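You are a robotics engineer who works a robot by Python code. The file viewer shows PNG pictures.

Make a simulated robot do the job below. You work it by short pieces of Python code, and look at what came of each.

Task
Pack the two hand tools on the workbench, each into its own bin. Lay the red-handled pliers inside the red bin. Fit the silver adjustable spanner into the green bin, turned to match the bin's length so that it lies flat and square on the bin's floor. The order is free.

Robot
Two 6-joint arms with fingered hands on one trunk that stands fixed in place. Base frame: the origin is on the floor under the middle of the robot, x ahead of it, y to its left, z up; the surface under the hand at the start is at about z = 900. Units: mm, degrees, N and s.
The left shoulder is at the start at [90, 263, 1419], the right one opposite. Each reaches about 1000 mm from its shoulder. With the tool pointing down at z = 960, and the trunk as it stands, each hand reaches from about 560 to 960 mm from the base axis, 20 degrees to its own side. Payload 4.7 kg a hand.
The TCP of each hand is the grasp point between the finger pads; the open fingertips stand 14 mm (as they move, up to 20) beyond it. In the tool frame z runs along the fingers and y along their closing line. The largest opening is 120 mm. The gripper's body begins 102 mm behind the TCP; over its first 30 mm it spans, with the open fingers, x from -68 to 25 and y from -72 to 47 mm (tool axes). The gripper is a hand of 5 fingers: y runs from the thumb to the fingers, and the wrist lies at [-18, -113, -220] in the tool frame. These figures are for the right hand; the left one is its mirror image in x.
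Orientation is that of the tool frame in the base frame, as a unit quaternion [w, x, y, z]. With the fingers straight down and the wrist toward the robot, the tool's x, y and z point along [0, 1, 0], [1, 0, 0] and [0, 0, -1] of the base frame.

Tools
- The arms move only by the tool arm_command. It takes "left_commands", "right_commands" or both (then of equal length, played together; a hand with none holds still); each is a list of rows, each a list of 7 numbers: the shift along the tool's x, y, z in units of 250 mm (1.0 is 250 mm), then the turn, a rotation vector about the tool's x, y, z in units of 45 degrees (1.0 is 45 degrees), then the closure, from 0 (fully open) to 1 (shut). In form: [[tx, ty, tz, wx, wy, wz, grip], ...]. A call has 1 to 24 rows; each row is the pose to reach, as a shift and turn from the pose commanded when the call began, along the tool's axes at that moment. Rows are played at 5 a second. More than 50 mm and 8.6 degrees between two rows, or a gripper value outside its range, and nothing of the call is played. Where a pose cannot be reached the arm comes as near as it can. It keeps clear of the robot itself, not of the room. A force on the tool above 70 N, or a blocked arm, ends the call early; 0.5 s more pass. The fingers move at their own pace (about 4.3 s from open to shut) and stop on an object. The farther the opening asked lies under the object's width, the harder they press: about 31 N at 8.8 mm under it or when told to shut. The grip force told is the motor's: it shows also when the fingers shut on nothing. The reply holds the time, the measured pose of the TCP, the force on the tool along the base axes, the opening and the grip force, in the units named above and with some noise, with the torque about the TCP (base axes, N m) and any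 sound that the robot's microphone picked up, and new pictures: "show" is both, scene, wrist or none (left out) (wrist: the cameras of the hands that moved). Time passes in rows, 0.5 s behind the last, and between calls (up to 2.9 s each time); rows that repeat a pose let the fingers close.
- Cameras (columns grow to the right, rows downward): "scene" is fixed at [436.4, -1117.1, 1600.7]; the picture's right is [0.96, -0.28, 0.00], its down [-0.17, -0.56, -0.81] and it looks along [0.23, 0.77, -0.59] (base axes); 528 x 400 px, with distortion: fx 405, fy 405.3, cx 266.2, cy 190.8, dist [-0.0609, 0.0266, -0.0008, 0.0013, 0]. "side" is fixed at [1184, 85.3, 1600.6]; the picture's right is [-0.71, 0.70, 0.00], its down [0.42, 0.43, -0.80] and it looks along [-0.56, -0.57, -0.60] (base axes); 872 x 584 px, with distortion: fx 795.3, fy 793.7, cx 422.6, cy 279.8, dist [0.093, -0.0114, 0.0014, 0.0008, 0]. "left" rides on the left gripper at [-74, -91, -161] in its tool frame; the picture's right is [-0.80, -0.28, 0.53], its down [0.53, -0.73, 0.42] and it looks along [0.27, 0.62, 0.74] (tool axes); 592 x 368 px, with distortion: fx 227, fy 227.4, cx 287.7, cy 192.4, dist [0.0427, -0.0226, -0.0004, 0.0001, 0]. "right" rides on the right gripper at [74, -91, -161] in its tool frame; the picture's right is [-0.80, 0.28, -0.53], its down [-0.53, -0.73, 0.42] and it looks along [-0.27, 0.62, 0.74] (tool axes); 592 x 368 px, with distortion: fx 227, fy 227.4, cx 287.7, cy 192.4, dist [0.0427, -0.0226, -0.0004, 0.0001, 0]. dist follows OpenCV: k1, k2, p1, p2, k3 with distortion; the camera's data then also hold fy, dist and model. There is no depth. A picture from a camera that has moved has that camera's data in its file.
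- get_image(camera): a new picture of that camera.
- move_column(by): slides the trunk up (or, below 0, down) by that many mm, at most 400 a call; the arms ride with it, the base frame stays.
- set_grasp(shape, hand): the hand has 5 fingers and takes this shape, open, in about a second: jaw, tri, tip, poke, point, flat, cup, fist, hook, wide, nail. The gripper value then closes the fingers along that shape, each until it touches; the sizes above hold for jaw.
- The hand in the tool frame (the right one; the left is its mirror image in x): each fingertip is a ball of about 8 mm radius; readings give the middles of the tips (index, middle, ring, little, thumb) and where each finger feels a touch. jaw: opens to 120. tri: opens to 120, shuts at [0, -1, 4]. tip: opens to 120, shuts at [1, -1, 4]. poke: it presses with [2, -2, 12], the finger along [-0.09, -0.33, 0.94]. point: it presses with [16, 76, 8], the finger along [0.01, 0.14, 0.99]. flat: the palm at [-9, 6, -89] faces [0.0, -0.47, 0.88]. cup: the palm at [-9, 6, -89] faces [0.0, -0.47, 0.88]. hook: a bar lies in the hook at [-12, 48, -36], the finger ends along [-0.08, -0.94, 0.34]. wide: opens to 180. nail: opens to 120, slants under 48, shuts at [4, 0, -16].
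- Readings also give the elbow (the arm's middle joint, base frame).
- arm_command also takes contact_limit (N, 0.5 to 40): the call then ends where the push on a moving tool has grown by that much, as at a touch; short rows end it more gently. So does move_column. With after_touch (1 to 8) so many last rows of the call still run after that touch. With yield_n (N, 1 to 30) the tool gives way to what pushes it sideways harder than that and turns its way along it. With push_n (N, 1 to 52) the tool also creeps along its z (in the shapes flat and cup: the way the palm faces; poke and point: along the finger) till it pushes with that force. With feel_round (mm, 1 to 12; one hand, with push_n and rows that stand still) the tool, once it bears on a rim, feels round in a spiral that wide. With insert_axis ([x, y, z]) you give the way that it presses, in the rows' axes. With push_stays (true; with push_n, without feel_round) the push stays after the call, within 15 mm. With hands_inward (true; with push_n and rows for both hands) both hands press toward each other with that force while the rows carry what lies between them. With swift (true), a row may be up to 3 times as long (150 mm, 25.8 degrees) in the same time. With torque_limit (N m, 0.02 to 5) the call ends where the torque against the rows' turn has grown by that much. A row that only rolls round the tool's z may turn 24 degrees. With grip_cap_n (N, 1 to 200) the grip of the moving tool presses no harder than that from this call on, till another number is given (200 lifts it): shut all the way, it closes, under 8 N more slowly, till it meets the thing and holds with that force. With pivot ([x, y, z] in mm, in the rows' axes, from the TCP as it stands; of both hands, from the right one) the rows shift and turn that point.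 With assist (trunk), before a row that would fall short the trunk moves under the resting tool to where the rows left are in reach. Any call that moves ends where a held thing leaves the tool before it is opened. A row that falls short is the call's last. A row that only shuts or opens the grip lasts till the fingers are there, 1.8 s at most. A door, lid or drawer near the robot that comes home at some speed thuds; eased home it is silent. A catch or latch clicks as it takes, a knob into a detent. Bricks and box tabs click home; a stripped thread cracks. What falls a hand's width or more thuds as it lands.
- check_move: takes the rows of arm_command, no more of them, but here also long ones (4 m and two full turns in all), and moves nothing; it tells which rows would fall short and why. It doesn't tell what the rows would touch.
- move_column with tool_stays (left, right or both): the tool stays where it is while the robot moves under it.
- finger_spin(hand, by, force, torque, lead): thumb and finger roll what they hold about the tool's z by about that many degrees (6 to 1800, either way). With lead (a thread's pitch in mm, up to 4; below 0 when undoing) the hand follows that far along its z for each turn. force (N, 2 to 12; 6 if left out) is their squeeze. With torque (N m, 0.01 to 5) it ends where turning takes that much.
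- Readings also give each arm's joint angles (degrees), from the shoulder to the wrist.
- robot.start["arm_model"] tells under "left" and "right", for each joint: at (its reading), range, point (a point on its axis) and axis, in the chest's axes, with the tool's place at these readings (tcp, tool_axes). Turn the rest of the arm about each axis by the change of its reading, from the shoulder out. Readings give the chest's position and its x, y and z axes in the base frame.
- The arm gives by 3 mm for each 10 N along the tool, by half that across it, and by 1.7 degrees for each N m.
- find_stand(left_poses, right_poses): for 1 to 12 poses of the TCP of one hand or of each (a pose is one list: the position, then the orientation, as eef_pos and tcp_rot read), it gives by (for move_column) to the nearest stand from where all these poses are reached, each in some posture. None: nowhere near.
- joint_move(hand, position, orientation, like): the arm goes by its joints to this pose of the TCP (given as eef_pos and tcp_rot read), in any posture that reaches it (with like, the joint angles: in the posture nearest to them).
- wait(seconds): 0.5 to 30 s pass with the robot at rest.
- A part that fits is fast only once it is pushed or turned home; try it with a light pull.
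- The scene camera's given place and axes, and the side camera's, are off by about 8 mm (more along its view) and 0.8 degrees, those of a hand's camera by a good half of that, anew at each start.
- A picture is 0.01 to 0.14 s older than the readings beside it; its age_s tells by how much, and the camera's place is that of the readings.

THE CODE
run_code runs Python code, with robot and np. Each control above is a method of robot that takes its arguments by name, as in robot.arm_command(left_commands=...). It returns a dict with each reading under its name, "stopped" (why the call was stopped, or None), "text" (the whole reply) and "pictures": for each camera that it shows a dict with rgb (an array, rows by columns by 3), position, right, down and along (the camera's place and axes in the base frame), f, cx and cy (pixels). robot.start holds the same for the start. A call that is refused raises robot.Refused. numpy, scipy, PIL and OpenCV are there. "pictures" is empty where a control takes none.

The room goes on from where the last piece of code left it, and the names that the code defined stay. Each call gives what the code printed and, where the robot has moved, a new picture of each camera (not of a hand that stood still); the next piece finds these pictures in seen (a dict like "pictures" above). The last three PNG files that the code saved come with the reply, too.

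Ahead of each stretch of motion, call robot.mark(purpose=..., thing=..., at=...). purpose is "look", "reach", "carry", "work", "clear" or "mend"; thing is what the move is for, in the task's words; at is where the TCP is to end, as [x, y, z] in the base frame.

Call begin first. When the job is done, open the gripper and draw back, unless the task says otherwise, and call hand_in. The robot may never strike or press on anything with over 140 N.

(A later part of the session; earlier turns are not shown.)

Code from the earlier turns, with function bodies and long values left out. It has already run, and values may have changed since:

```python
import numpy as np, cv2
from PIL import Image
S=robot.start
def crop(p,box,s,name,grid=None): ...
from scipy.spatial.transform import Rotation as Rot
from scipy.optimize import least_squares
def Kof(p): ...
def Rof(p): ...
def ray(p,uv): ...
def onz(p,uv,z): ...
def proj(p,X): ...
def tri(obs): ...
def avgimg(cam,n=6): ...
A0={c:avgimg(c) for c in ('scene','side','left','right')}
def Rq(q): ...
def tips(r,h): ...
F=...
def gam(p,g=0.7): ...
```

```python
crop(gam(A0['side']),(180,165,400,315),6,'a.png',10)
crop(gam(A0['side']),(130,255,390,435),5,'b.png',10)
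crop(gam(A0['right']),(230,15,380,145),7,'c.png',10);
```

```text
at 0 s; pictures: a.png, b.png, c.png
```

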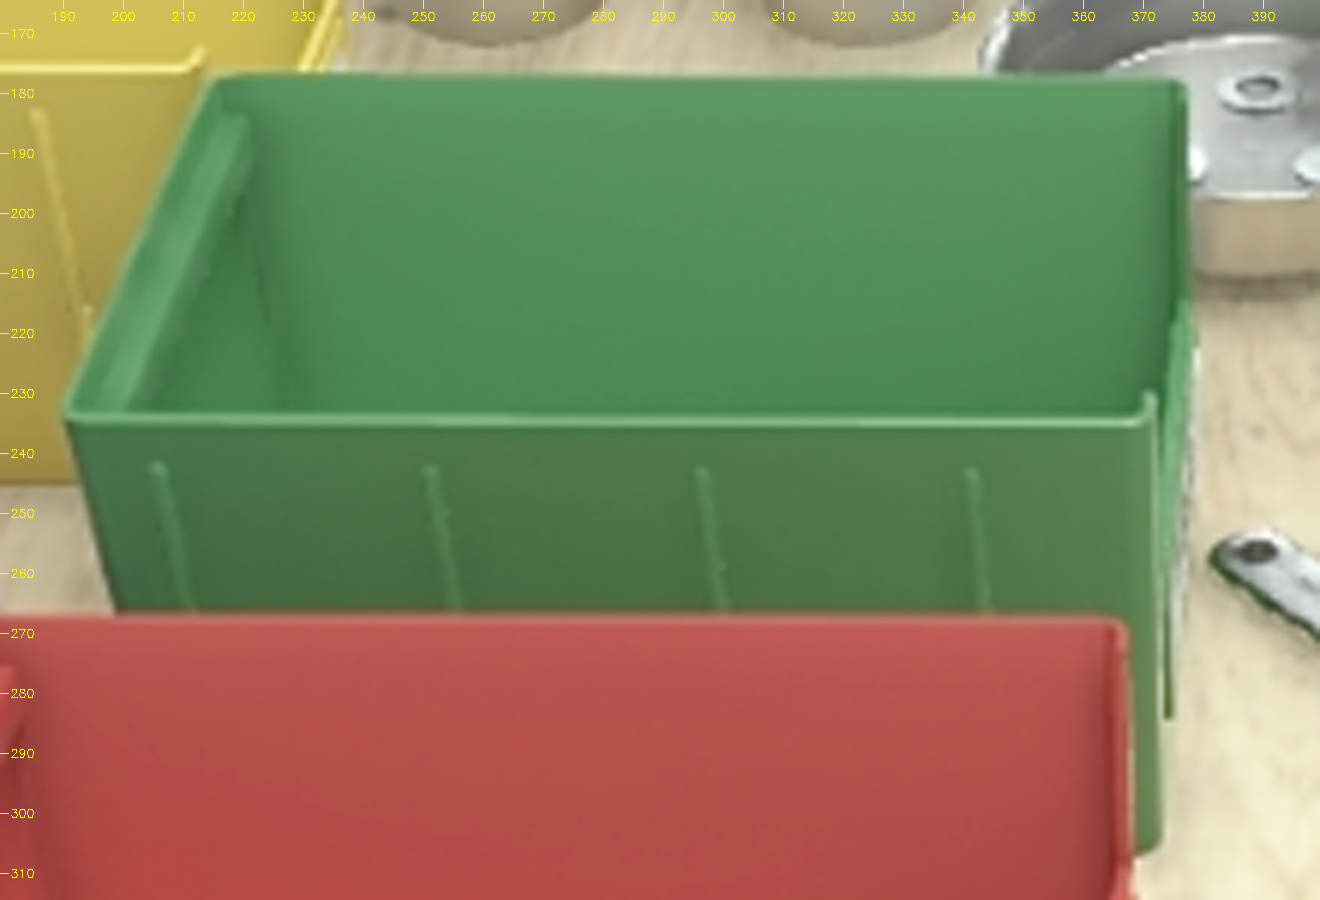

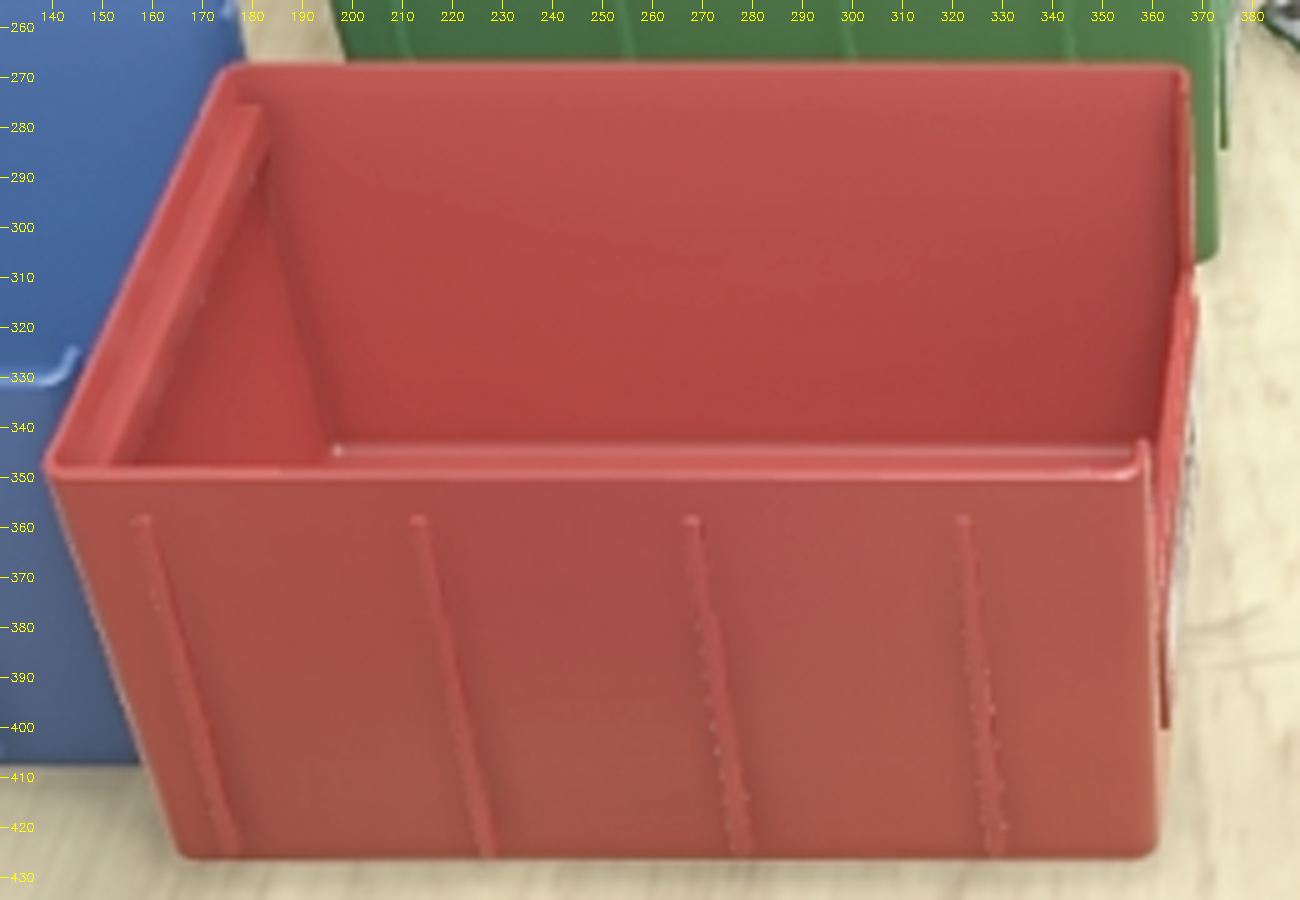

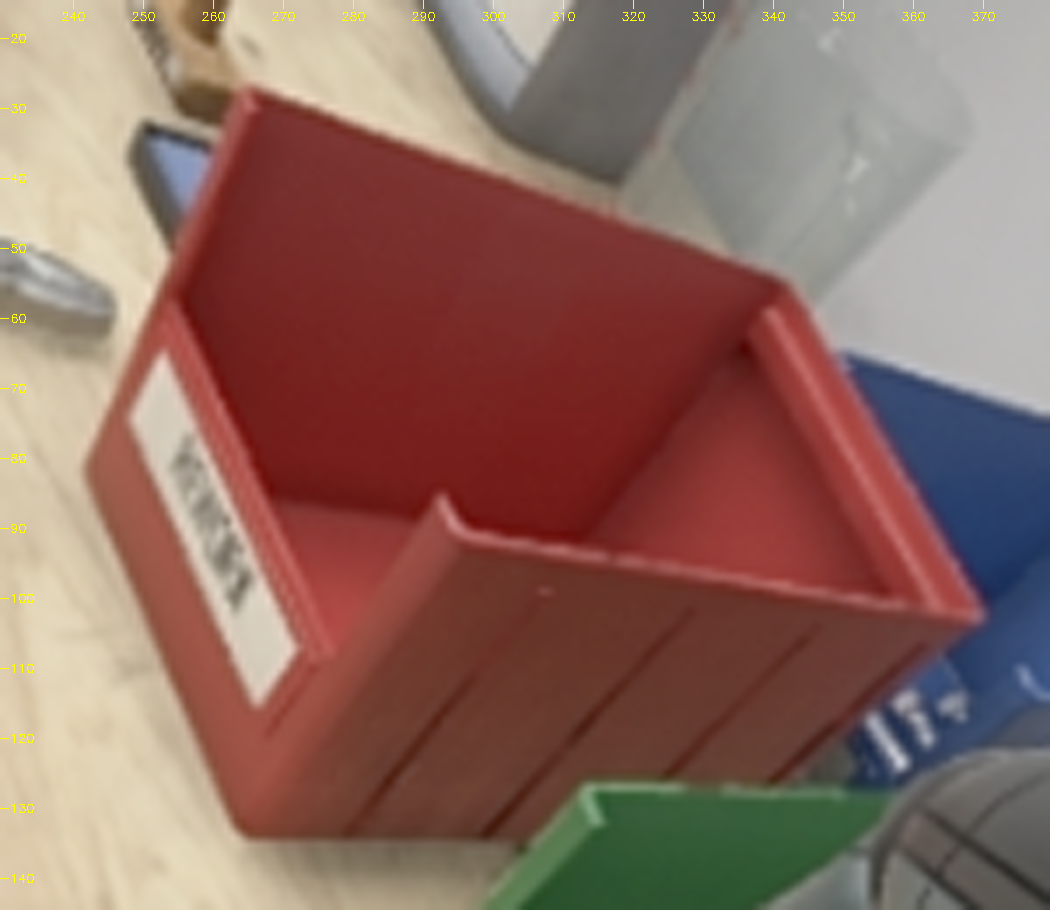

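```python
BX={'g':{(-1,1,1):dict(side=(371.8,235.6),scene=(283.5,249.2),right=(312.5,126.3)),
(-1,-1,1):dict(side=(377.6,177.6),scene=(247.3,303)),
(1,1,1):dict(side=(189.6,234.5),scene=(401,290.5)),
(1,-1,1):dict(side=(215,176.5),scene=(378,359)),
(-1,1,0):dict(side=(373,307.3),right=(278,168)),
(-1,-1,0):dict(scene=(251.3,342.5),right=(306,233)),
(1,-1,0):dict(scene=(363.5,394.5))},
'r':{(-1,1,1):dict(side=(358.5,350.3),scene=(323.5,190.7),right=(264.3,26.3),left=(560.7,117.7)),
(-1,-1,1):dict(side=(367.5,267.3),scene=(298.3,228.6),right=(295,91.5)),
(1,1,1):dict(side=(137.5,350),scene=(423.5,220),right=(341.7,54),left=(562,13)),
(1,-1,1):dict(side=(174.5,266.6),scene=(408.5,265.5),right=(371,103.5)),
(-1,1,0):dict(side=(361,426.7),right=(241.3,81.5),left=(542,159)),
(1,1,0):dict(side=(165.5,426.5)),
(-1,-1,0):dict(right=(263.5,134.3))}}
TL,TR=tips(S,'left'),tips(S,'right')
ANC=[('side',TR[4],(516,133.7),1.2),('side',TR[0],(454.3,168.5),1.2),('side',TL[0],(724.5,310),2.5),('side',TL[1],(755,327),2.5),('side',TL[2],(789.5,336.5),2.5),('side',TL[3],(835.5,319.5),2.5),
('scene',TR[4],(132.7,265.2),1.2),('scene',TL[4],(221.8,43.8),1.0),('right',TR[0],(302,178),1.5),('right',TR[1],(316.5,188),1.5),('right',TR[2],(333,194.7),1.5),('right',TR[4],(264,324),3)]
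def adj(p,d):
    q=dict(p); M=Rot.from_rotvec(np.radians(d[3:])).as_matrix(); R=Rof(p)@M.T
    q['position']=p['position']+d[:3]; q['right'],q['down'],q['along']=R; return q
cams=['scene','side','left','right']
fk=list(F)
def boxpt(b,zt,k):
    u=np.array([np.cos(np.radians(b[2])),np.sin(np.radians(b[2])),0]);v=np.array([-u[1],u[0],0])
    t=b[6]*(1-k[2])
    return np.array([b[0],b[1],zt])+u*k[0]*(b[3]/2-t)+v*k[1]*(b[4]/2-t)+np.array([0,0,b[5]*k[2]])
def unpack(x):
    C={c:adj(A0[c],x[6*i:6*i+6]) for i,c in enumerate(cams)}
    return C,x[24],{'g':x[25:32],'r':x[32:39]},x[39:].reshape(-1,2)
def res(x):
    C,zt,B,P=unpack(x);r=[]
    for i,c in enumerate(cams):
        s=1 if i<2 else .55
        r+=list(x[6*i:6*i+3]/(6*s))+list(x[6*i+3:6*i+6]/(.55*s))
    for k,p in zip(fk,P):
        for c,uv in F[k].items(): r+=list((proj(C[c],[p[0],p[1],zt])[0]-uv)/.5)
    for n in BX:
        for k,o in BX[n].items():
            for c,uv in o.items(): r+=list((proj(C[c],boxpt(B[n],zt,k))[0]-uv)/.8)
    for c,X,uv,s in ANC: r+=list((proj(C[c],X)[0]-uv)/s)
    return np.array(r)
x0=np.r_[np.zeros(24),905,[650,-700,-45,230,140,120,0],[790,-570,-45,230,140,120,0],np.ravel([tri([(A0[c],uv) for c,uv in F[k].items()])[0][:2] for k in fk])]
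sol=least_squares(res,x0)
C,ZT,B,PP=unpack(sol.x)
sd=np.sqrt(np.diag(np.linalg.inv(sol.jac.T@sol.jac)))
np.set_printoptions(precision=2)
print(sol.x[:24].reshape(4,6),ZT,sd[24],B,sd[25:39],dict(zip(fk,PP)),np.sqrt(np.mean(sol.fun**2)),sep='\n')
print(sol.fun[-24:])
def ortho(p,z,x0,x1,y0,y1,s=3,g=20):
    # picture: columns = x, rows = -y
    xs=np.arange(x0,x1,1/s);ys=np.arange(y1,y0,-1/s)
    X,Y=np.meshgrid(xs,ys);uv=proj(p,np.c_[X.ravel(),Y.ravel(),np.full(X.size,z)]).reshape(*X.shape,2).astype(np.float32)
    im=cv2.remap(p['rgb'],uv[...,0],uv[...,1],cv2.INTER_CUBIC)
    for x in range(int(x0//g+1)*g,int(x1),g): cv2.line(im,(int((x-x0)*s),0),(int((x-x0)*s),8),(0,0,255));cv2.putText(im,str(x),(int((x-x0)*s)-12,20),0,.4,(0,0,255))
    for y in range(int(y0//g+1)*g,int(y1),g): cv2.line(im,(0,int((y1-y)*s)),(8,int((y1-y)*s)),(0,0,255));cv2.putText(im,str(y),(10,int((y1-y)*s)+4),0,.4,(0,0,255))
    return im
Image.fromarray(np.hstack([ortho(C[c],ZT+10,490,630,-670,-410) for c in ('side','scene','right')])).save('a.png')
Image.fromarray(np.hstack([ortho(C[c],ZT+8,710,890,-440,-230,2.5) for c in ('side','left','right')])).save('b.png')
```

```text
[[-2.86  2.71 -0.25 -0.59  0.27 -0.62]
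 [ 1.28  3.95 -3.5   0.07 -0.05  0.32]
 [-1.97  1.51 -4.67  0.11  0.18 -0.14]
 [-3.47  2.72 -2.44  0.05  0.27 -0.37]]
899.3326687634783
1.1507531037143237
{'g': array([ 666.47, -705.84,  -44.5 ,  233.29,  149.61,  123.82,    4.31]), 'r': array([ 821.77, -549.97,  -44.6 ,  233.5 ,  149.84,  123.28,    4.14])}
[1.17 1.19 0.24 1.   1.14 0.77 0.62 1.34 1.14 0.2  0.93 0.95 0.69 0.5 ]
{'K1': array([ 608.06, -508.41]), 'K2': array([ 455.57, -576.38]), 'K3': array([ 478.38, -660.54]), 'K4': array([ 692.81, -318.97]), 'K5': array([ 864.32, -163.33]), 'C1': array([ 881.83, -301.89]), 'C2': array([ 825.74, -250.87]), 'C3': array([ 967.45, -206.6 ]), 'C4': array([ 910.15, -157.95])}
0.554467325526088
[ 1.29  0.18  0.54  0.46  0.35  0.52  0.21 -0.08 -0.02 -0.24 -0.79  0.15
 -0.5   0.28  0.2   0.23  0.16 -0.28 -0.33  0.26  0.42  0.58 -0.21 -0.62]
at 0 s; pictures: a.png, b.png
```

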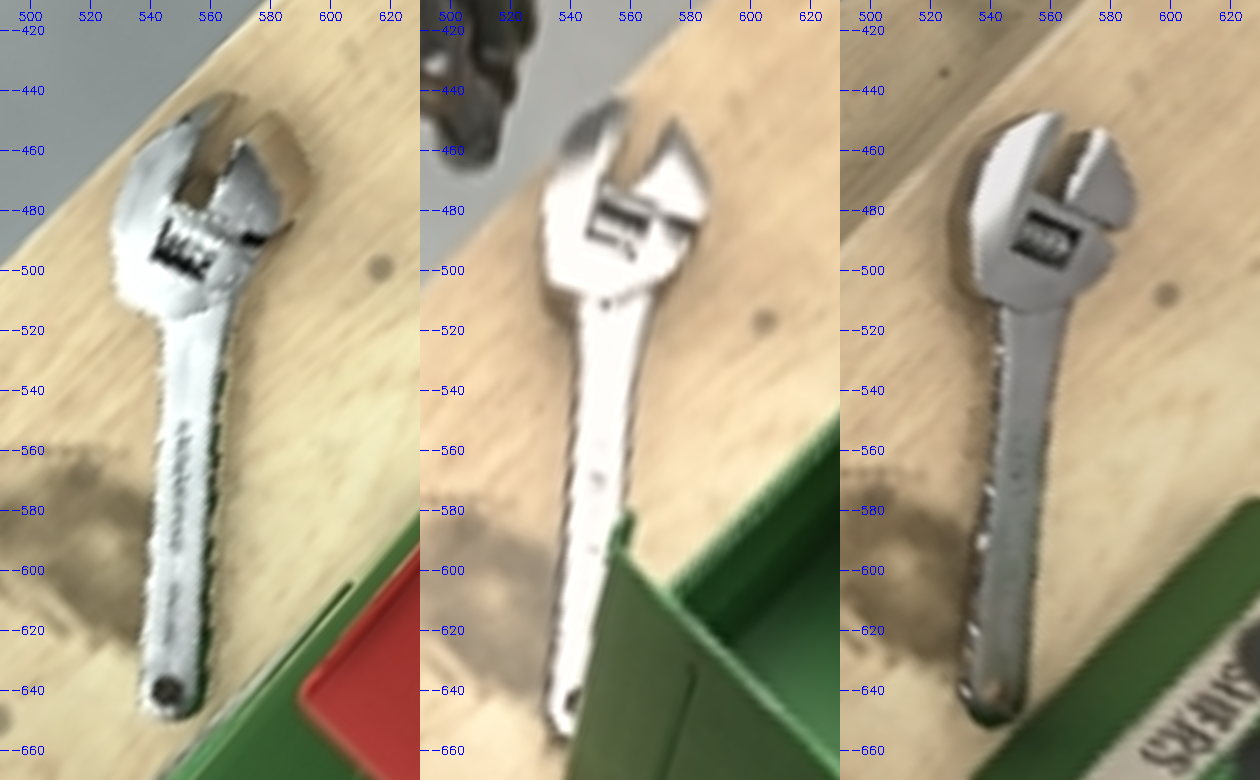

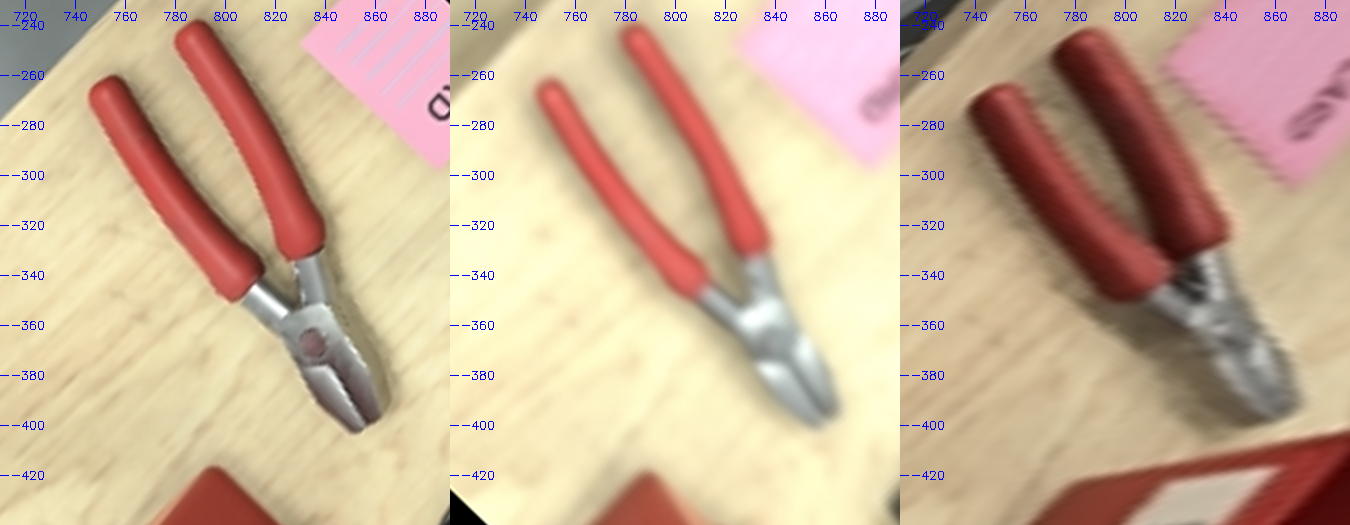

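```python
def Rdown(a,tx=0,ty=0):
    # a: heading of the tool's x in the base frame; then turns about tool x and y
    c,s=np.cos(np.radians(a)),np.sin(np.radians(a))
    return np.array([[c,s,0],[s,-c,0],[0,0,-1.]]).T@Rot.from_rotvec(np.radians([tx,ty,0])).as_matrix()
def quat(R):
    q=Rot.from_matrix(R).as_quat(); return [q[3],q[0],q[1],q[2]]
CMD=[np.array(S['right_eef_pos'],float),Rdown(90)]
def row(p,R,g,base=None):
    p0,R0=base or CMD
    return [float(v) for v in np.r_[R0.T@(np.array(p,float)-p0)/250,np.degrees(Rot.from_matrix(R0.T@R).as_rotvec())/45,g]]
U=np.array([np.cos(np.radians(-44.5)),np.sin(np.radians(-44.5)),0]);V=np.array([-U[1],U[0],0])
G=np.r_[B['g'][:2],0];RB=np.r_[B['r'][:2],0];Z=np.array([0,0,1.])
keys={'sp_h':([553,-532,960],85),'sp':([553,-532,914],85),'sp_up':([553,-532,1060],85),'g_up':(G-20*U+10*V+1060*Z,135.5),'g':(G-20*U+10*V+917*Z,135.5),
'g_up2':(G-20*U+10*V+1060*Z,135.5),'pl_up':([809,-318,1060],121.6),'pl':([809,-318,915],121.6),'pl_up2':([809,-318,1060],121.6),'r_up':(RB-10*U+10*V+1060*Z,135.5),'r':(RB-10*U+10*V+918*Z,135.5)}
print(robot.check_move(right_commands=[row(p,Rdown(a),.6) for p,a in keys.values()])['text'])
print(robot.find_stand(right_poses=[[float(v) for v in list(p)+quat(Rdown(a))] for p,a in keys.values()])['text'])
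AM=S['arm_model']['right']
def fk_arm(q,r=S):
    pts=np.array(AM['point'],float);ax=np.array(AM['axis'],float);t=np.array(AM['tcp'],float);T=np.array(AM['tool_axes'],float).T
    for i in range(7):
        if i==2: continue
        M=Rot.from_rotvec(ax[i]/np.linalg.norm(ax[i])*np.radians(q[i]-AM['at'][i])).as_matrix();o=pts[i].copy()
        pts[i+1:]=(pts[i+1:]-o)@M.T+o;ax[i+1:]=ax[i+1:]@M.T;t=M@(t-o)+o;T=M@T
    Rc=np.array(r['chest axes']).T;pc=np.array(r['chest position'])
    return Rc@t+pc,Rc@T,pts@Rc.T+pc
def ik(p,R,q0,r=S):
    def f(q):
        t,T,_=fk_arm(q,r);return np.r_[t-p,300*Rot.from_matrix(R.T@T).as_rotvec(),q[2]]
    s=least_squares(f,q0);return s.x,np.linalg.norm(s.fun)
q=np.array(AM['at'])
for k,(p,a) in keys.items():
    q,e=ik(np.array(p,float),Rdown(a),q);print(k,np.round(p),np.round(q),round(e,1),np.round(fk_arm(q)[2][[3,5]]).tolist())
```

```text
right hand would fall short: row 5, 10, 11 (row 5: the arm is stretched; short by 33.0 mm and 0.0 degrees; the last pose is in reach with the trunk moved by -250.0 mm; with assist the robot looks for a place from which the rows are in reach)
right fingertips at the last pose, as now bent (base frame): [[861.0, -483.0, 918.0], [875.0, -497.0, 917.0], [890.0, -510.0, 922.0], [902.0, -524.0, 944.0], [770.0, -585.0, 919.0]]
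by: None
sp_h [ 553 -532  960] [  2.  49.   0. 106.  39. -68.  19.] 0.0 [[119.0, -589.0, 1128.0], [438.0, -540.0, 1180.0]]
sp [ 553 -532  914] [  2.  44.   0. 102.  36. -64.  15.] 0.0 [[113.0, -566.0, 1102.0], [438.0, -540.0, 1134.0]]
sp_up [ 553 -532 1060] [  6.  60.   0. 114.  47. -74.  28.] 0.0 [[136.0, -638.0, 1200.0], [438.0, -540.0, 1280.0]]
g_up [ 659. -685. 1060.] [ 40.  57.   0.  39.  80. -86. -75.] 0.0 [[320.0, -596.0, 1273.0], [592.0, -778.0, 1280.0]]
g [ 659. -685.  917.] [ 46.  49.  -0.  10.  78. -73. -98.] 12.0 [[368.0, -549.0, 1260.0], [583.0, -767.0, 1141.0]]
g_up2 [ 659. -685. 1060.] [  71.   56.    0.  -19.   65.  -77. -108.] 0.0 [[418.0, -540.0, 1423.0], [592.0, -778.0, 1280.0]]
pl_up [ 809 -318 1060] [ 95.  25.   0. -49.  73. -38. -92.] 0.0 [[511.0, -295.0, 1512.0], [722.0, -393.0, 1280.0]]
pl [ 809 -318  915] [ 78.  20.   0. -33.  78. -36. -93.] 0.0 [[515.0, -304.0, 1374.0], [722.0, -393.0, 1135.0]]
pl_up2 [ 809 -318 1060] [ 95.  25.   0. -49.  73. -38. -92.] 0.0 [[511.0, -295.0, 1512.0], [722.0, -393.0, 1280.0]]
r_up [ 822. -536. 1060.] [ 65.  41.   0.  10.  62. -73. -79.] 11.6 [[460.0, -466.0, 1342.0], [742.0, -622.0, 1282.0]]
r [ 822. -536.  918.] [ 56.  36.   0.  10.  66. -61. -85.] 41.9 [[442.0, -455.0, 1266.0], [711.0, -601.0, 1150.0]]
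at 0 s; pictures: scene, side
```

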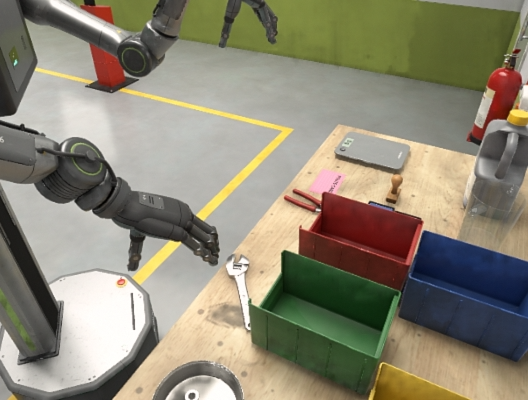

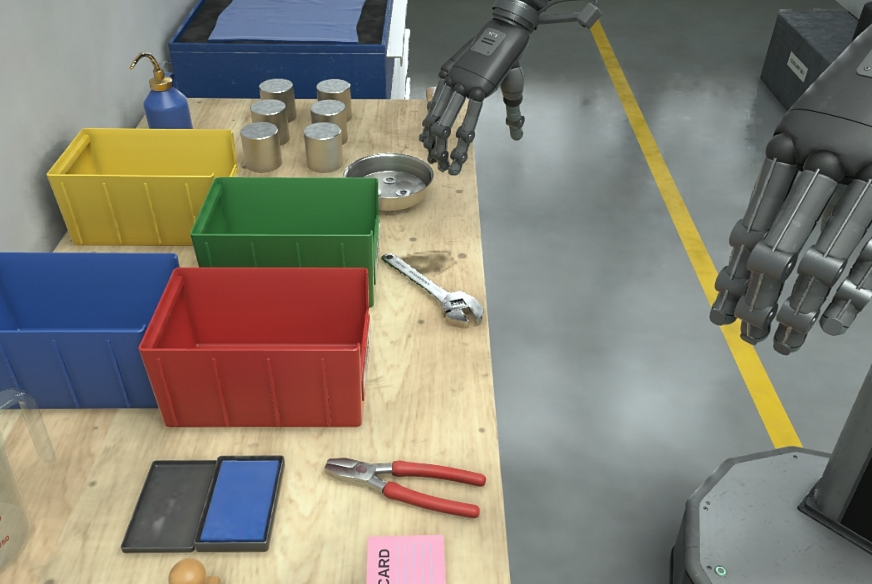

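```python
def fs(ps):
    return robot.find_stand(right_poses=[[float(v) for v in list(p)+quat(R)] for p,R in ps])['text']
for k,(p,a) in keys.items(): print(k,fs([(p,Rdown(a))]))
lo=np.array([r[0] for r in AM['range']],float);hi=np.array([r[1] for r in AM['range']],float);lo[2]=-1e-3;hi[2]=1e-3;lo[3]=12
def ik(p,R,q0,r=S,dz=0):
    def f(q):
        t,T,_=fk_arm(q,r);return np.r_[t+dz*Z-p,300*Rot.from_matrix(R.T@T).as_rotvec(),q[2]]
    s=least_squares(f,np.clip(q0,lo+1e-4,hi-1e-4),bounds=(lo,hi));return s.x,np.linalg.norm(s.fun)
for dz in (-100,-150,-200,-250):
    print(dz);q=np.array(AM['at'])
    for k,(p,a) in keys.items():
        if k.endswith('2'):continue
        q,e=ik(np.array(p,float),Rdown(a),q,dz=dz);print(' ',k,np.round(q),round(e,1),np.round(fk_arm(q)[2][3]+dz*Z).tolist())
```

```text
sp_h by: 0.0
sp by: 0.0
sp_up by: 0.0
g_up by: None
g by: None
g_up2 by: None
pl_up by: -100.0
pl by: -200.0
pl_up2 by: -100.0
r_up by: None
r by: None
-100
  sp_h [  6.  60.   0. 114.  47. -74.  28.] 0.0 [136.0, -638.0, 1100.0]
  sp [  4.  55.   0. 111.  43. -71.  24.] 0.0 [128.0, -616.0, 1064.0]
  sp_up [ 11.  73.  -0. 117.  58. -77.  35.] 0.0 [153.0, -672.0, 1190.0]
  g_up [ 44.  62.  -0.  45.  81. -92. -67.] 0.0 [318.0, -612.0, 1214.0]
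  g [ 40.  55.  -0.  32.  79. -83. -81.] 0.0 [329.0, -584.0, 1162.0]
  pl_up [ 52.  29.   0.  73.  44. -90. -19.] 0.0 [438.0, -416.0, 1119.0]
  pl [ 44.  24.   0.  65.  40. -76. -28.] 0.0 [404.0, -397.0, 1057.0]
  r_up [ 72.  44.   0.  12.  59. -81. -73.] 2.3 [464.0, -472.0, 1292.0]
  r [ 61.  39.   0.  12.  63. -71. -79.] 18.6 [453.0, -466.0, 1212.0]
-150
  sp_h [-54. 147.  -0. 114. -30. -20. 172.] 19.2 [293.0, -539.0, 1489.0]
  sp [-59. 147.  -0. 115. -32. -26. 172.] 45.1 [303.0, -545.0, 1471.0]
  sp_up [-37. 141.  -0. 114.  44.  -9.  97.] 0.0 [226.0, -555.0, 1529.0]
  g_up [-66. 147.  -0.  61.  39.  57.  69.] 56.1 [313.0, -553.0, 1444.0]
  g [-66. 147.  -0.  79.  49.  39.  52.] 123.7 [313.0, -553.0, 1444.0]
  pl_up [-38. 147.   0. 109.  80.  26.  41.] 253.6 [252.0, -522.0, 1543.0]
  pl [-50. 147.  -0. 111.  93.  32.  22.] 303.5 [283.0, -534.0, 1507.0]
  r_up [-53. 147.  -0.  82.  54.  42.  56.] 198.3 [290.0, -538.0, 1494.0]
  r [-62. 147.   0.  86.  68.  42.  37.] 246.4 [307.0, -548.0, 1460.0]
-200
  sp_h [-47. 146.  -0. 114. -13. -12. 157.] 0.0 [274.0, -535.0, 1464.0]
  sp [-54. 147.  -0. 114. -30. -19. 172.] 17.2 [292.0, -539.0, 1441.0]
  sp_up [-35. 142.   0. 105. -30.  10. 172.] 39.8 [225.0, -546.0, 1489.0]
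  g_up [-66. 147.   0.  54.  36.  65.  74.] 43.4 [313.0, -553.0, 1394.0]
  g [-66. 147.   0.  73.  45.  45.  58.] 95.6 [313.0, -553.0, 1394.0]
  pl_up [-35. 147.  -0. 108.  73.  25.  50.] 242.1 [239.0, -519.0, 1505.0]
  pl [-46. 147.   0. 110.  90.  30.  27.] 283.7 [273.0, -530.0, 1470.0]
  r_up [-50. 147.   0.  79.  49.  43.  63.] 187.5 [283.0, -534.0, 1456.0]
  r [-59. 147.   0.  85.  64.  41.  43.] 226.7 [302.0, -544.0, 1422.0]
-250
  sp_h [-37. 141.  -0. 114.  44.  -9.  97.] 0.0 [226.0, -555.0, 1429.0]
  sp [-46. 146.   0. 114. -10. -12. 153.] 0.0 [270.0, -536.0, 1415.0]
  sp_up [-28. 141.  -0. 101. -30.  20. 172.] 47.5 [203.0, -546.0, 1451.0]
  g_up [-65. 147.   0.  47.  34.  72.  79.] 37.2 [312.0, -552.0, 1347.0]
  g [-66. 147.  -0.  67.  41.  51.  64.] 72.1 [313.0, -553.0, 1344.0]
  pl_up [-31. 147.  -0. 106.  65.  24.  60.] 233.6 [226.0, -516.0, 1465.0]
  pl [-42. 147.  -0. 110.  85.  28.  34.] 266.6 [262.0, -526.0, 1432.0]
  r_up [-47. 147.   0.  77.  44.  45.  69.] 180.1 [275.0, -531.0, 1417.0]
  r [-56. 147.  -0.  83.  59.  42.  50.] 209.9 [296.0, -541.0, 1384.0]
at 0 s; pictures: scene, side
```

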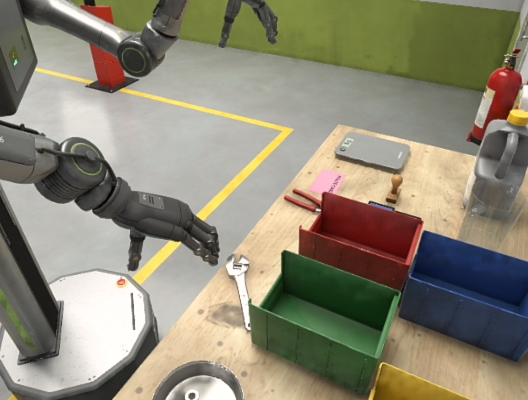

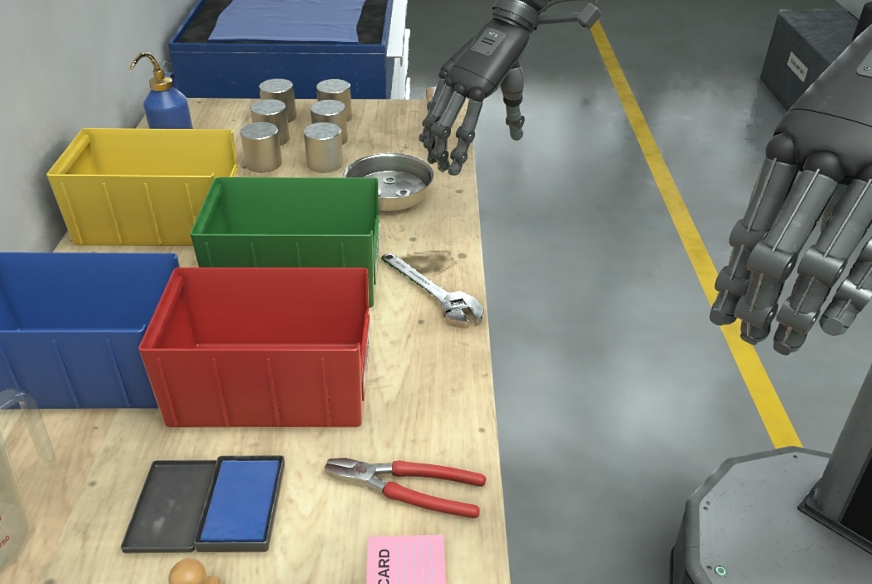

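```python
def chk(ps,dz=0):
    t=robot.check_move(right_commands=[row(np.array(p,float)-dz*Z,R,.6) for p,R in ps])['text']
    return t.split('\n')[0][:260]
print(Rdown(135.5,0,8)@np.array([-18,-113,-220]),Rdown(135.5,0,-8)@np.array([-18,-113,-220]),Rdown(135.5)@np.array([-18,-113,-220]))
for dz in (-100,-150,-200):
    print(dz,'sp',chk([(keys[k][0],Rdown(keys[k][1])) for k in ('sp_h','sp','sp_up','g_up','g')],dz))
    for a,ty in ((135.5,0),(128,0),(121.6,0),(135.5,-8),(128,-8),(135.5,-12),(128,-12)):
        pr=RB-20*U+8*V
        print(dz,a,ty,chk([([809,-318,1060],Rdown(121.6,0,ty)),([809,-318,915],Rdown(121.6,0,ty)),([809,-318,1060],Rdown(121.6,0,ty)),(pr+1060*Z,Rdown(a,0,ty)),(pr+916*Z,Rdown(a,0,ty))],dz))
```

```text
[ -44.65 -114.55  215.35] [-88.33 -71.63 220.36] [-66.36 -93.21 220.  ]
-100 sp every row is in reach
-100 135.5 0 right hand would fall short: row 5 (row 5: the arm is stretched; short by 46.0 mm and 0.0 degrees; the last pose is in reach with the trunk moved by -50.0 mm; with assist the robot looks for a place from which the rows are in reach)
-100 128 0 every row is in reach
-100 121.6 0 every row is in reach
-100 135.5 -8 every row is in reach
-100 128 -8 every row is in reach
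-100 135.5 -12 every row is in reach
-100 128 -12 every row is in reach
-150 sp every row is in reach
-150 135.5 0 right hand would fall short: row 5 (row 5: the arm is stretched; short by 3.0 mm and 0.0 degrees; another posture of the arm reaches the last pose; with assist the robot looks for a place from which the rows are in reach)
-150 128 0 every row is in reach
-150 121.6 0 every row is in reach
-150 135.5 -8 every row is in reach
-150 128 -8 every row is in reach
-150 135.5 -12 every row is in reach
-150 128 -12 every row is in reach
-200 sp every row is in reach
-200 135.5 0 every row is in reach
-200 128 0 every row is in reach
-200 121.6 0 every row is in reach
-200 135.5 -8 every row is in reach
-200 128 -8 every row is in reach
-200 135.5 -12 every row is in reach
-200 128 -12 every row is in reach
at 0 s; pictures: scene, side
```

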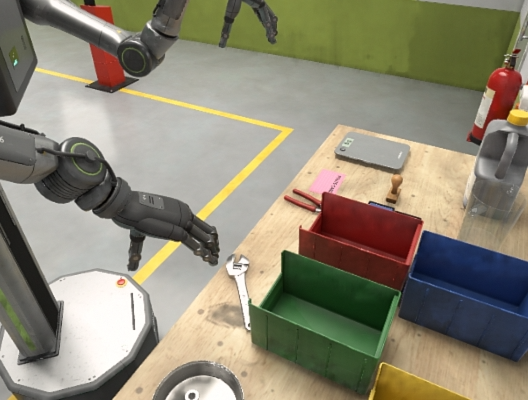

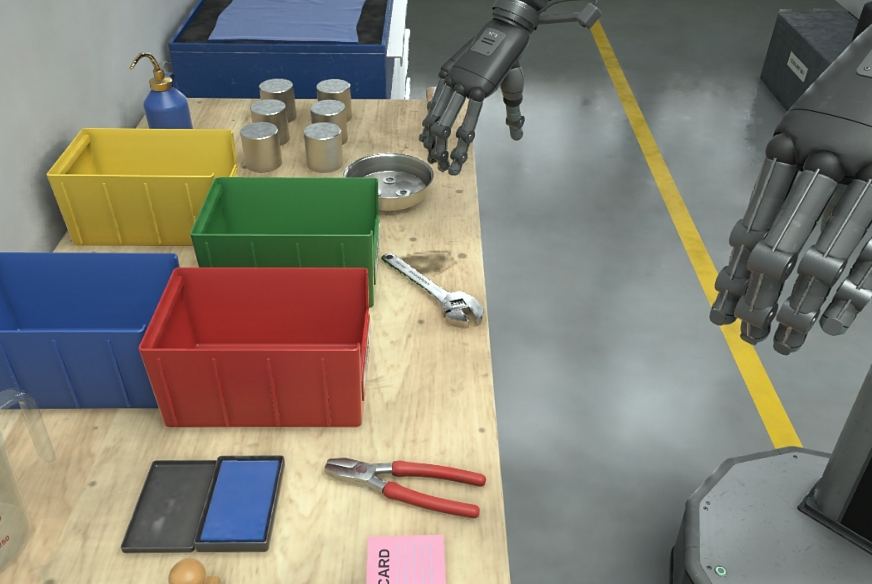

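```python
q=np.array(AM['at'])
for s in np.linspace(0,1,11):
    q,e=ik(np.array(S['right_eef_pos'])*(1-s)+s*np.array([553.7,-532,1065]),Rdown(90-5.6*s),q);print(np.round(q),round(e,1),np.round(fk_arm(q)[2][3]-120*Z))
def show(r):
    for k in ('stopped','t','right_eef_pos','right_tcp_rot','right_force','right_torque','right_grip_width','right_grasp_force','right_fingertips','right_joint angles','right_elbow','chest position'): print(k,r.get(k))
    known=set(S)|{'pictures'}
    for k in r:
        if k not in known: print('*',k,r[k])
robot.mark(purpose='reach',thing='silver adjustable spanner',at=[553.7,-532,915])
r=robot.set_grasp(shape='tri',hand='right');print(r['text'])
r=robot.move_column(by=-120);show(r)
```

```text
[-34. 100.   0. 123.  44. -28.  57.] 0.0 [  53. -690. 1353.]
[-27.  92.   0. 123.  51. -37.  47.] 0.0 [  40. -695. 1303.]
[-21.  87.   0. 122.  53. -43.  42.] 0.0 [  40. -694. 1264.]
[-16.  83.  -0. 121.  54. -49.  39.] 0.0 [  46. -691. 1231.]
[-12.  79.  -0. 121.  54. -54.  36.] 0.0 [  55. -687. 1202.]
[ -8.  75.  -0. 120.  53. -58.  35.] 0.0 [  66. -681. 1176.]
[ -5.  72.   0. 119.  52. -62.  33.] 0.0 [  79. -674. 1153.]
[ -2.  69.  -0. 118.  51. -66.  32.] 0.0 [  93. -666. 1132.]
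[  1.  66.  -0. 117.  50. -69.  31.] 0.0 [ 108. -658. 1114.]
[  4.  63.   0. 115.  49. -72.  30.] 0.0 [ 123. -648. 1098.]
[  6.  61.  -0. 114.  47. -74.  29.] 0.0 [ 138. -639. 1083.]
t: 0.9
left_eef_pos: [706.4, -52.7, 1280.8]
left_tcp_rot: [-0.001, 0.707, 0.707, 0.0]
left_force: [-0.2, -0.2, -0.1]
left_torque: [0.02, -0.02, -0.03]
left_grip_width: 119.4
left_grasp_force: 0.0
left_shape: jaw
left_fingertips: [[-6.6, 68.8, 4.6], [13.0, 68.1, 5.7], [32.9, 69.3, -0.2], [50.8, 67.8, -22.6], [0.3, -68.4, 2.5]]
left_joint angles: [65.7, -16.4, 0.0, 89.3, -18.2, -115.8, 17.8]
left_elbow: [425.5, 70.7, 1237.1]
right_eef_pos: [418.9, -572.7, 1068.9]
right_tcp_rot: [-0.002, 0.707, 0.707, 0.0]
right_force: [-0.9, 0.7, 0.7]
right_torque: [0.0, 0.02, -0.01]
right_grip_width: 118.4
right_grasp_force: 0.2
right_shape: tri
right_fingertips: [[9.6, 67.8, 4.1], [-10.8, 67.8, 6.0], [-30.5, -8.7, -63.8], [-43.0, -10.7, -66.1], [-0.2, -69.3, 1.7]]
right_joint angles: [-38.5, 105.0, 0.0, 123.7, 34.2, -24.0, 69.6]
right_elbow: [71.0, -682.7, 1505.6]
trunk travel left (down, up): [-883.0, 57.0]
chest position: [5.1, -5.1, 1406.3]
chest axes: [[1.0, 0.0, -0.0034], [0.0, 1.0, 0.003], [0.0034, -0.003, 1.0]]
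stopped None
t 3.1
right_eef_pos [417.6, -573.3, 949.6]
right_tcp_rot [-0.002, 0.707, 0.707, 0.0]
right_force [0.3, 0.1, 0.3]
right_torque [0.02, -0.02, -0.02]
right_grip_width 118.4
right_grasp_force 0.0
right_fingertips [[9.6, 67.8, 4.1], [-10.8, 67.8, 6.0], [-29.6, -9.3, -65.2], [-43.9, -8.0, -73.1], [-0.2, -69.3, 1.7]]
right_joint angles [-38.9, 105.6, 0.0, 123.5, 33.4, -23.5, 70.8]
right_elbow [73.4, -681.0, 1388.5]
chest position [3.6, -3.7, 1286.1]
at 3 s; pictures: scene, right, left, side
```

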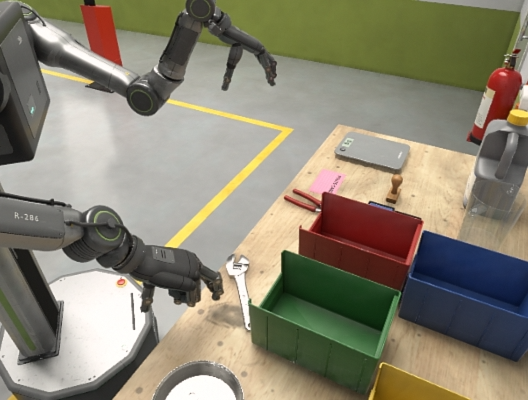

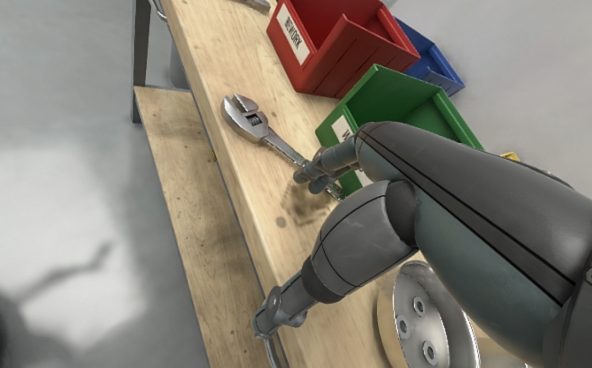

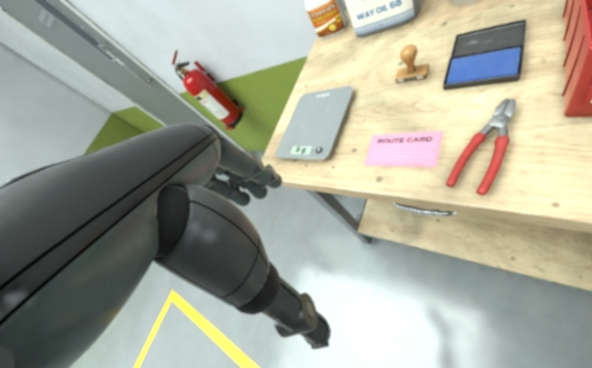

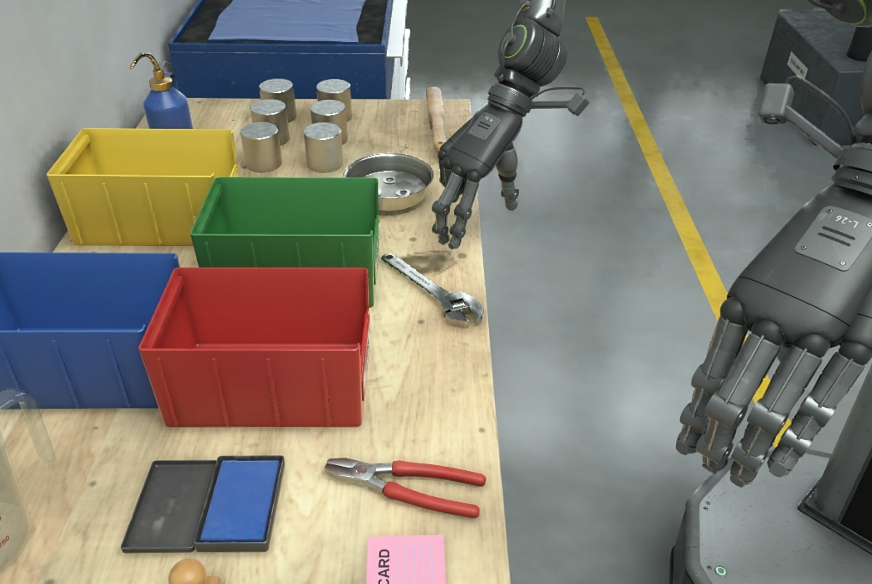

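```python
from scipy.spatial.transform import Slerp
R1=r; A1={c:avgimg(c,4) for c in ('scene','side','left','right')}
CMD=[np.array(r['right_eef_pos'],float),Rdown(90)]
def ease(s): return s*s*(3-2*s)
def slerp(Ra,Rb,s): return Ra@Rot.from_rotvec(Rot.from_matrix(Ra.T@Rb).as_rotvec()*s).as_matrix()
def play(poses,**kw):
    global CMD,r
    rows=[row(p,R,g) for p,R,g in poses]
    r=robot.arm_command(right_commands=rows,**kw)
    if r['stopped'] or 'push_n' in kw: CMD=[np.array(r['right_eef_pos'],float),poses[-1][1] if np.allclose(poses[-1][1],CMD[1],atol=1e-2) else Rq(r['right_tcp_rot'])]
    else: CMD=[np.array(poses[-1][0],float),poses[-1][1]]
    show(r); print('aim',CMD[0],'rot err',np.degrees(Rot.from_matrix(CMD[1].T@Rq(r['right_tcp_rot'])).as_rotvec()))
    return r
def line(p,R,g,n):
    return [(CMD[0]+(np.array(p,float)-CMD[0])*ease(s),slerp(CMD[1],R,ease(s)),g) for s in np.arange(1,n+1)/n]
play(line([553.5,-533,942],Rdown(84.4),.66,14));
```

```text
stopped None
t 6.9
right_eef_pos [552.1, -532.7, 944.3]
right_tcp_rot [-0.001, 0.741, 0.672, 0.0]
right_force [0.6, 0.4, -0.7]
right_torque [0.02, 0.0, -0.05]
right_grip_width 40.3
right_grasp_force 0.1
right_fingertips [[9.6, 29.4, 6.0], [-9.8, 28.2, 5.0], [-30.2, -8.2, -65.8], [-43.4, -8.9, -72.6], [-0.2, -30.1, 4.8]]
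right_joint angles [5.5, 61.8, 0.0, 115.4, 47.7, -74.3, 30.2]
right_elbow [133.0, -641.5, 1088.5]
chest position [4.3, -3.7, 1284.4]
* right joints allow a turn about the tool's z of [50.0, -110.0]
aim [ 553.5 -533.   942. ] rot err [ 0.08  0.08 -0.01]
at 7 s; pictures: scene, right, side
```

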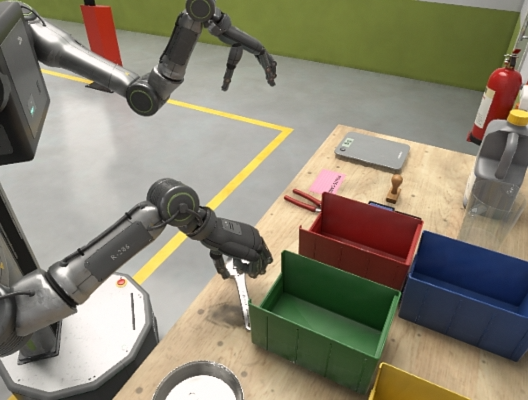

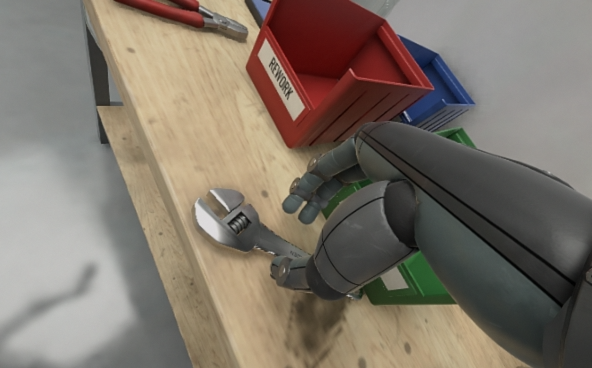

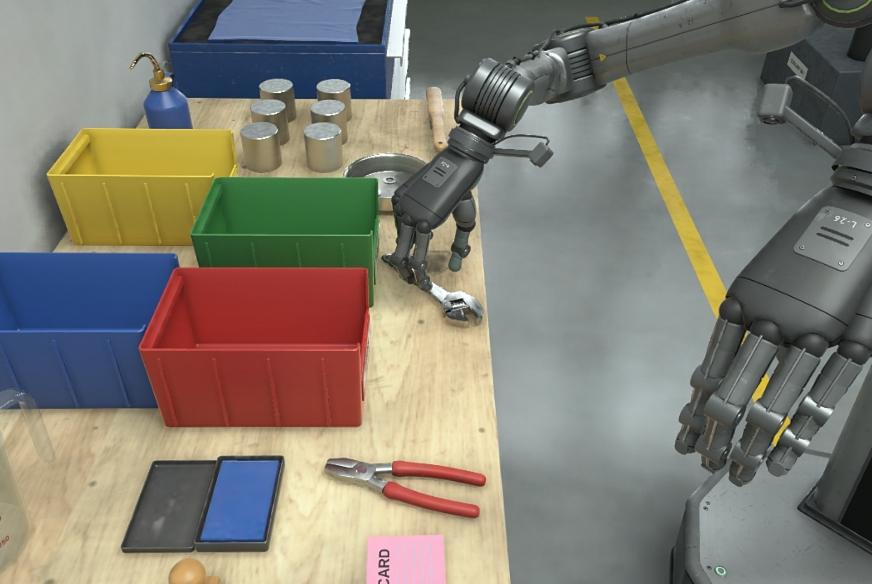

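```python
R2=r; A2={c:avgimg(c,4) for c in ('scene','side','right')}
dR=sol.x[18:24]; DT=np.r_[Rdown(90).T@dR[:3],Rdown(90).T@dR[3:]]
def fix(c,p,r=None):
    if c=='right':
        R=Rq(r['right_tcp_rot']);return adj(p,np.r_[R@DT[:3],R@DT[3:]])
    return adj(p,sol.x[6*cams.index(c):6*cams.index(c)+6])
pr=fix('right',A2['right'],R2)
ims=[ortho(p,ZT+10,490,630,-670,-410) for p in (C['side'],fix('right',A1['right'],R1),pr)]
for im in ims:
    for t in tips(R2,'right')[[0,1,4]]: cv2.circle(im,(int((t[0]-490)*3),int((-410-t[1])*3)),24,(255,0,0),1)
Image.fromarray(np.hstack(ims)).save('a.png')
def overlay(p,box,s,name,lines=(),pts=(),g=.7):
    c=crop(gam(p,g),box,s,name,20)
    f=lambda X:((proj(p,X)-box[:2]+.5)*s)
    for a,b in lines:
        cv2.polylines(c,[np.round(f(np.linspace(a,b,12))).astype(np.int32)],False,(0,255,255),1,cv2.LINE_AA)
    for X in pts: cv2.circle(c,tuple(int(v) for v in np.round(f(X)[0])),3,(255,0,255),-1)
    Image.fromarray(c).save(name)
def edges(n):
    ks=[(-1,1),(1,1),(1,-1),(-1,-1)];E=[]
    for i in range(4):
        a,b=ks[i],ks[(i+1)%4]
        for h in (0,1):E.append((boxpt(B[n],ZT,a+(h,)),boxpt(B[n],ZT,b+(h,))))
        E.append((boxpt(B[n],ZT,a+(0,)),boxpt(B[n],ZT,a+(1,))))
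    return E
overlay(pr,(150,0,500,368),3,'b.png',edges('r')+edges('g'),[np.r_[p,ZT] for p in PP[:4]]+list(tips(R2,'right')))
overlay(fix('side',A2['side']),(350,120,570,340),5,'c.png',edges('g'),list(tips(R2,'right')))
```

```text
at 7 s; pictures: a.png, b.png, c.png
```

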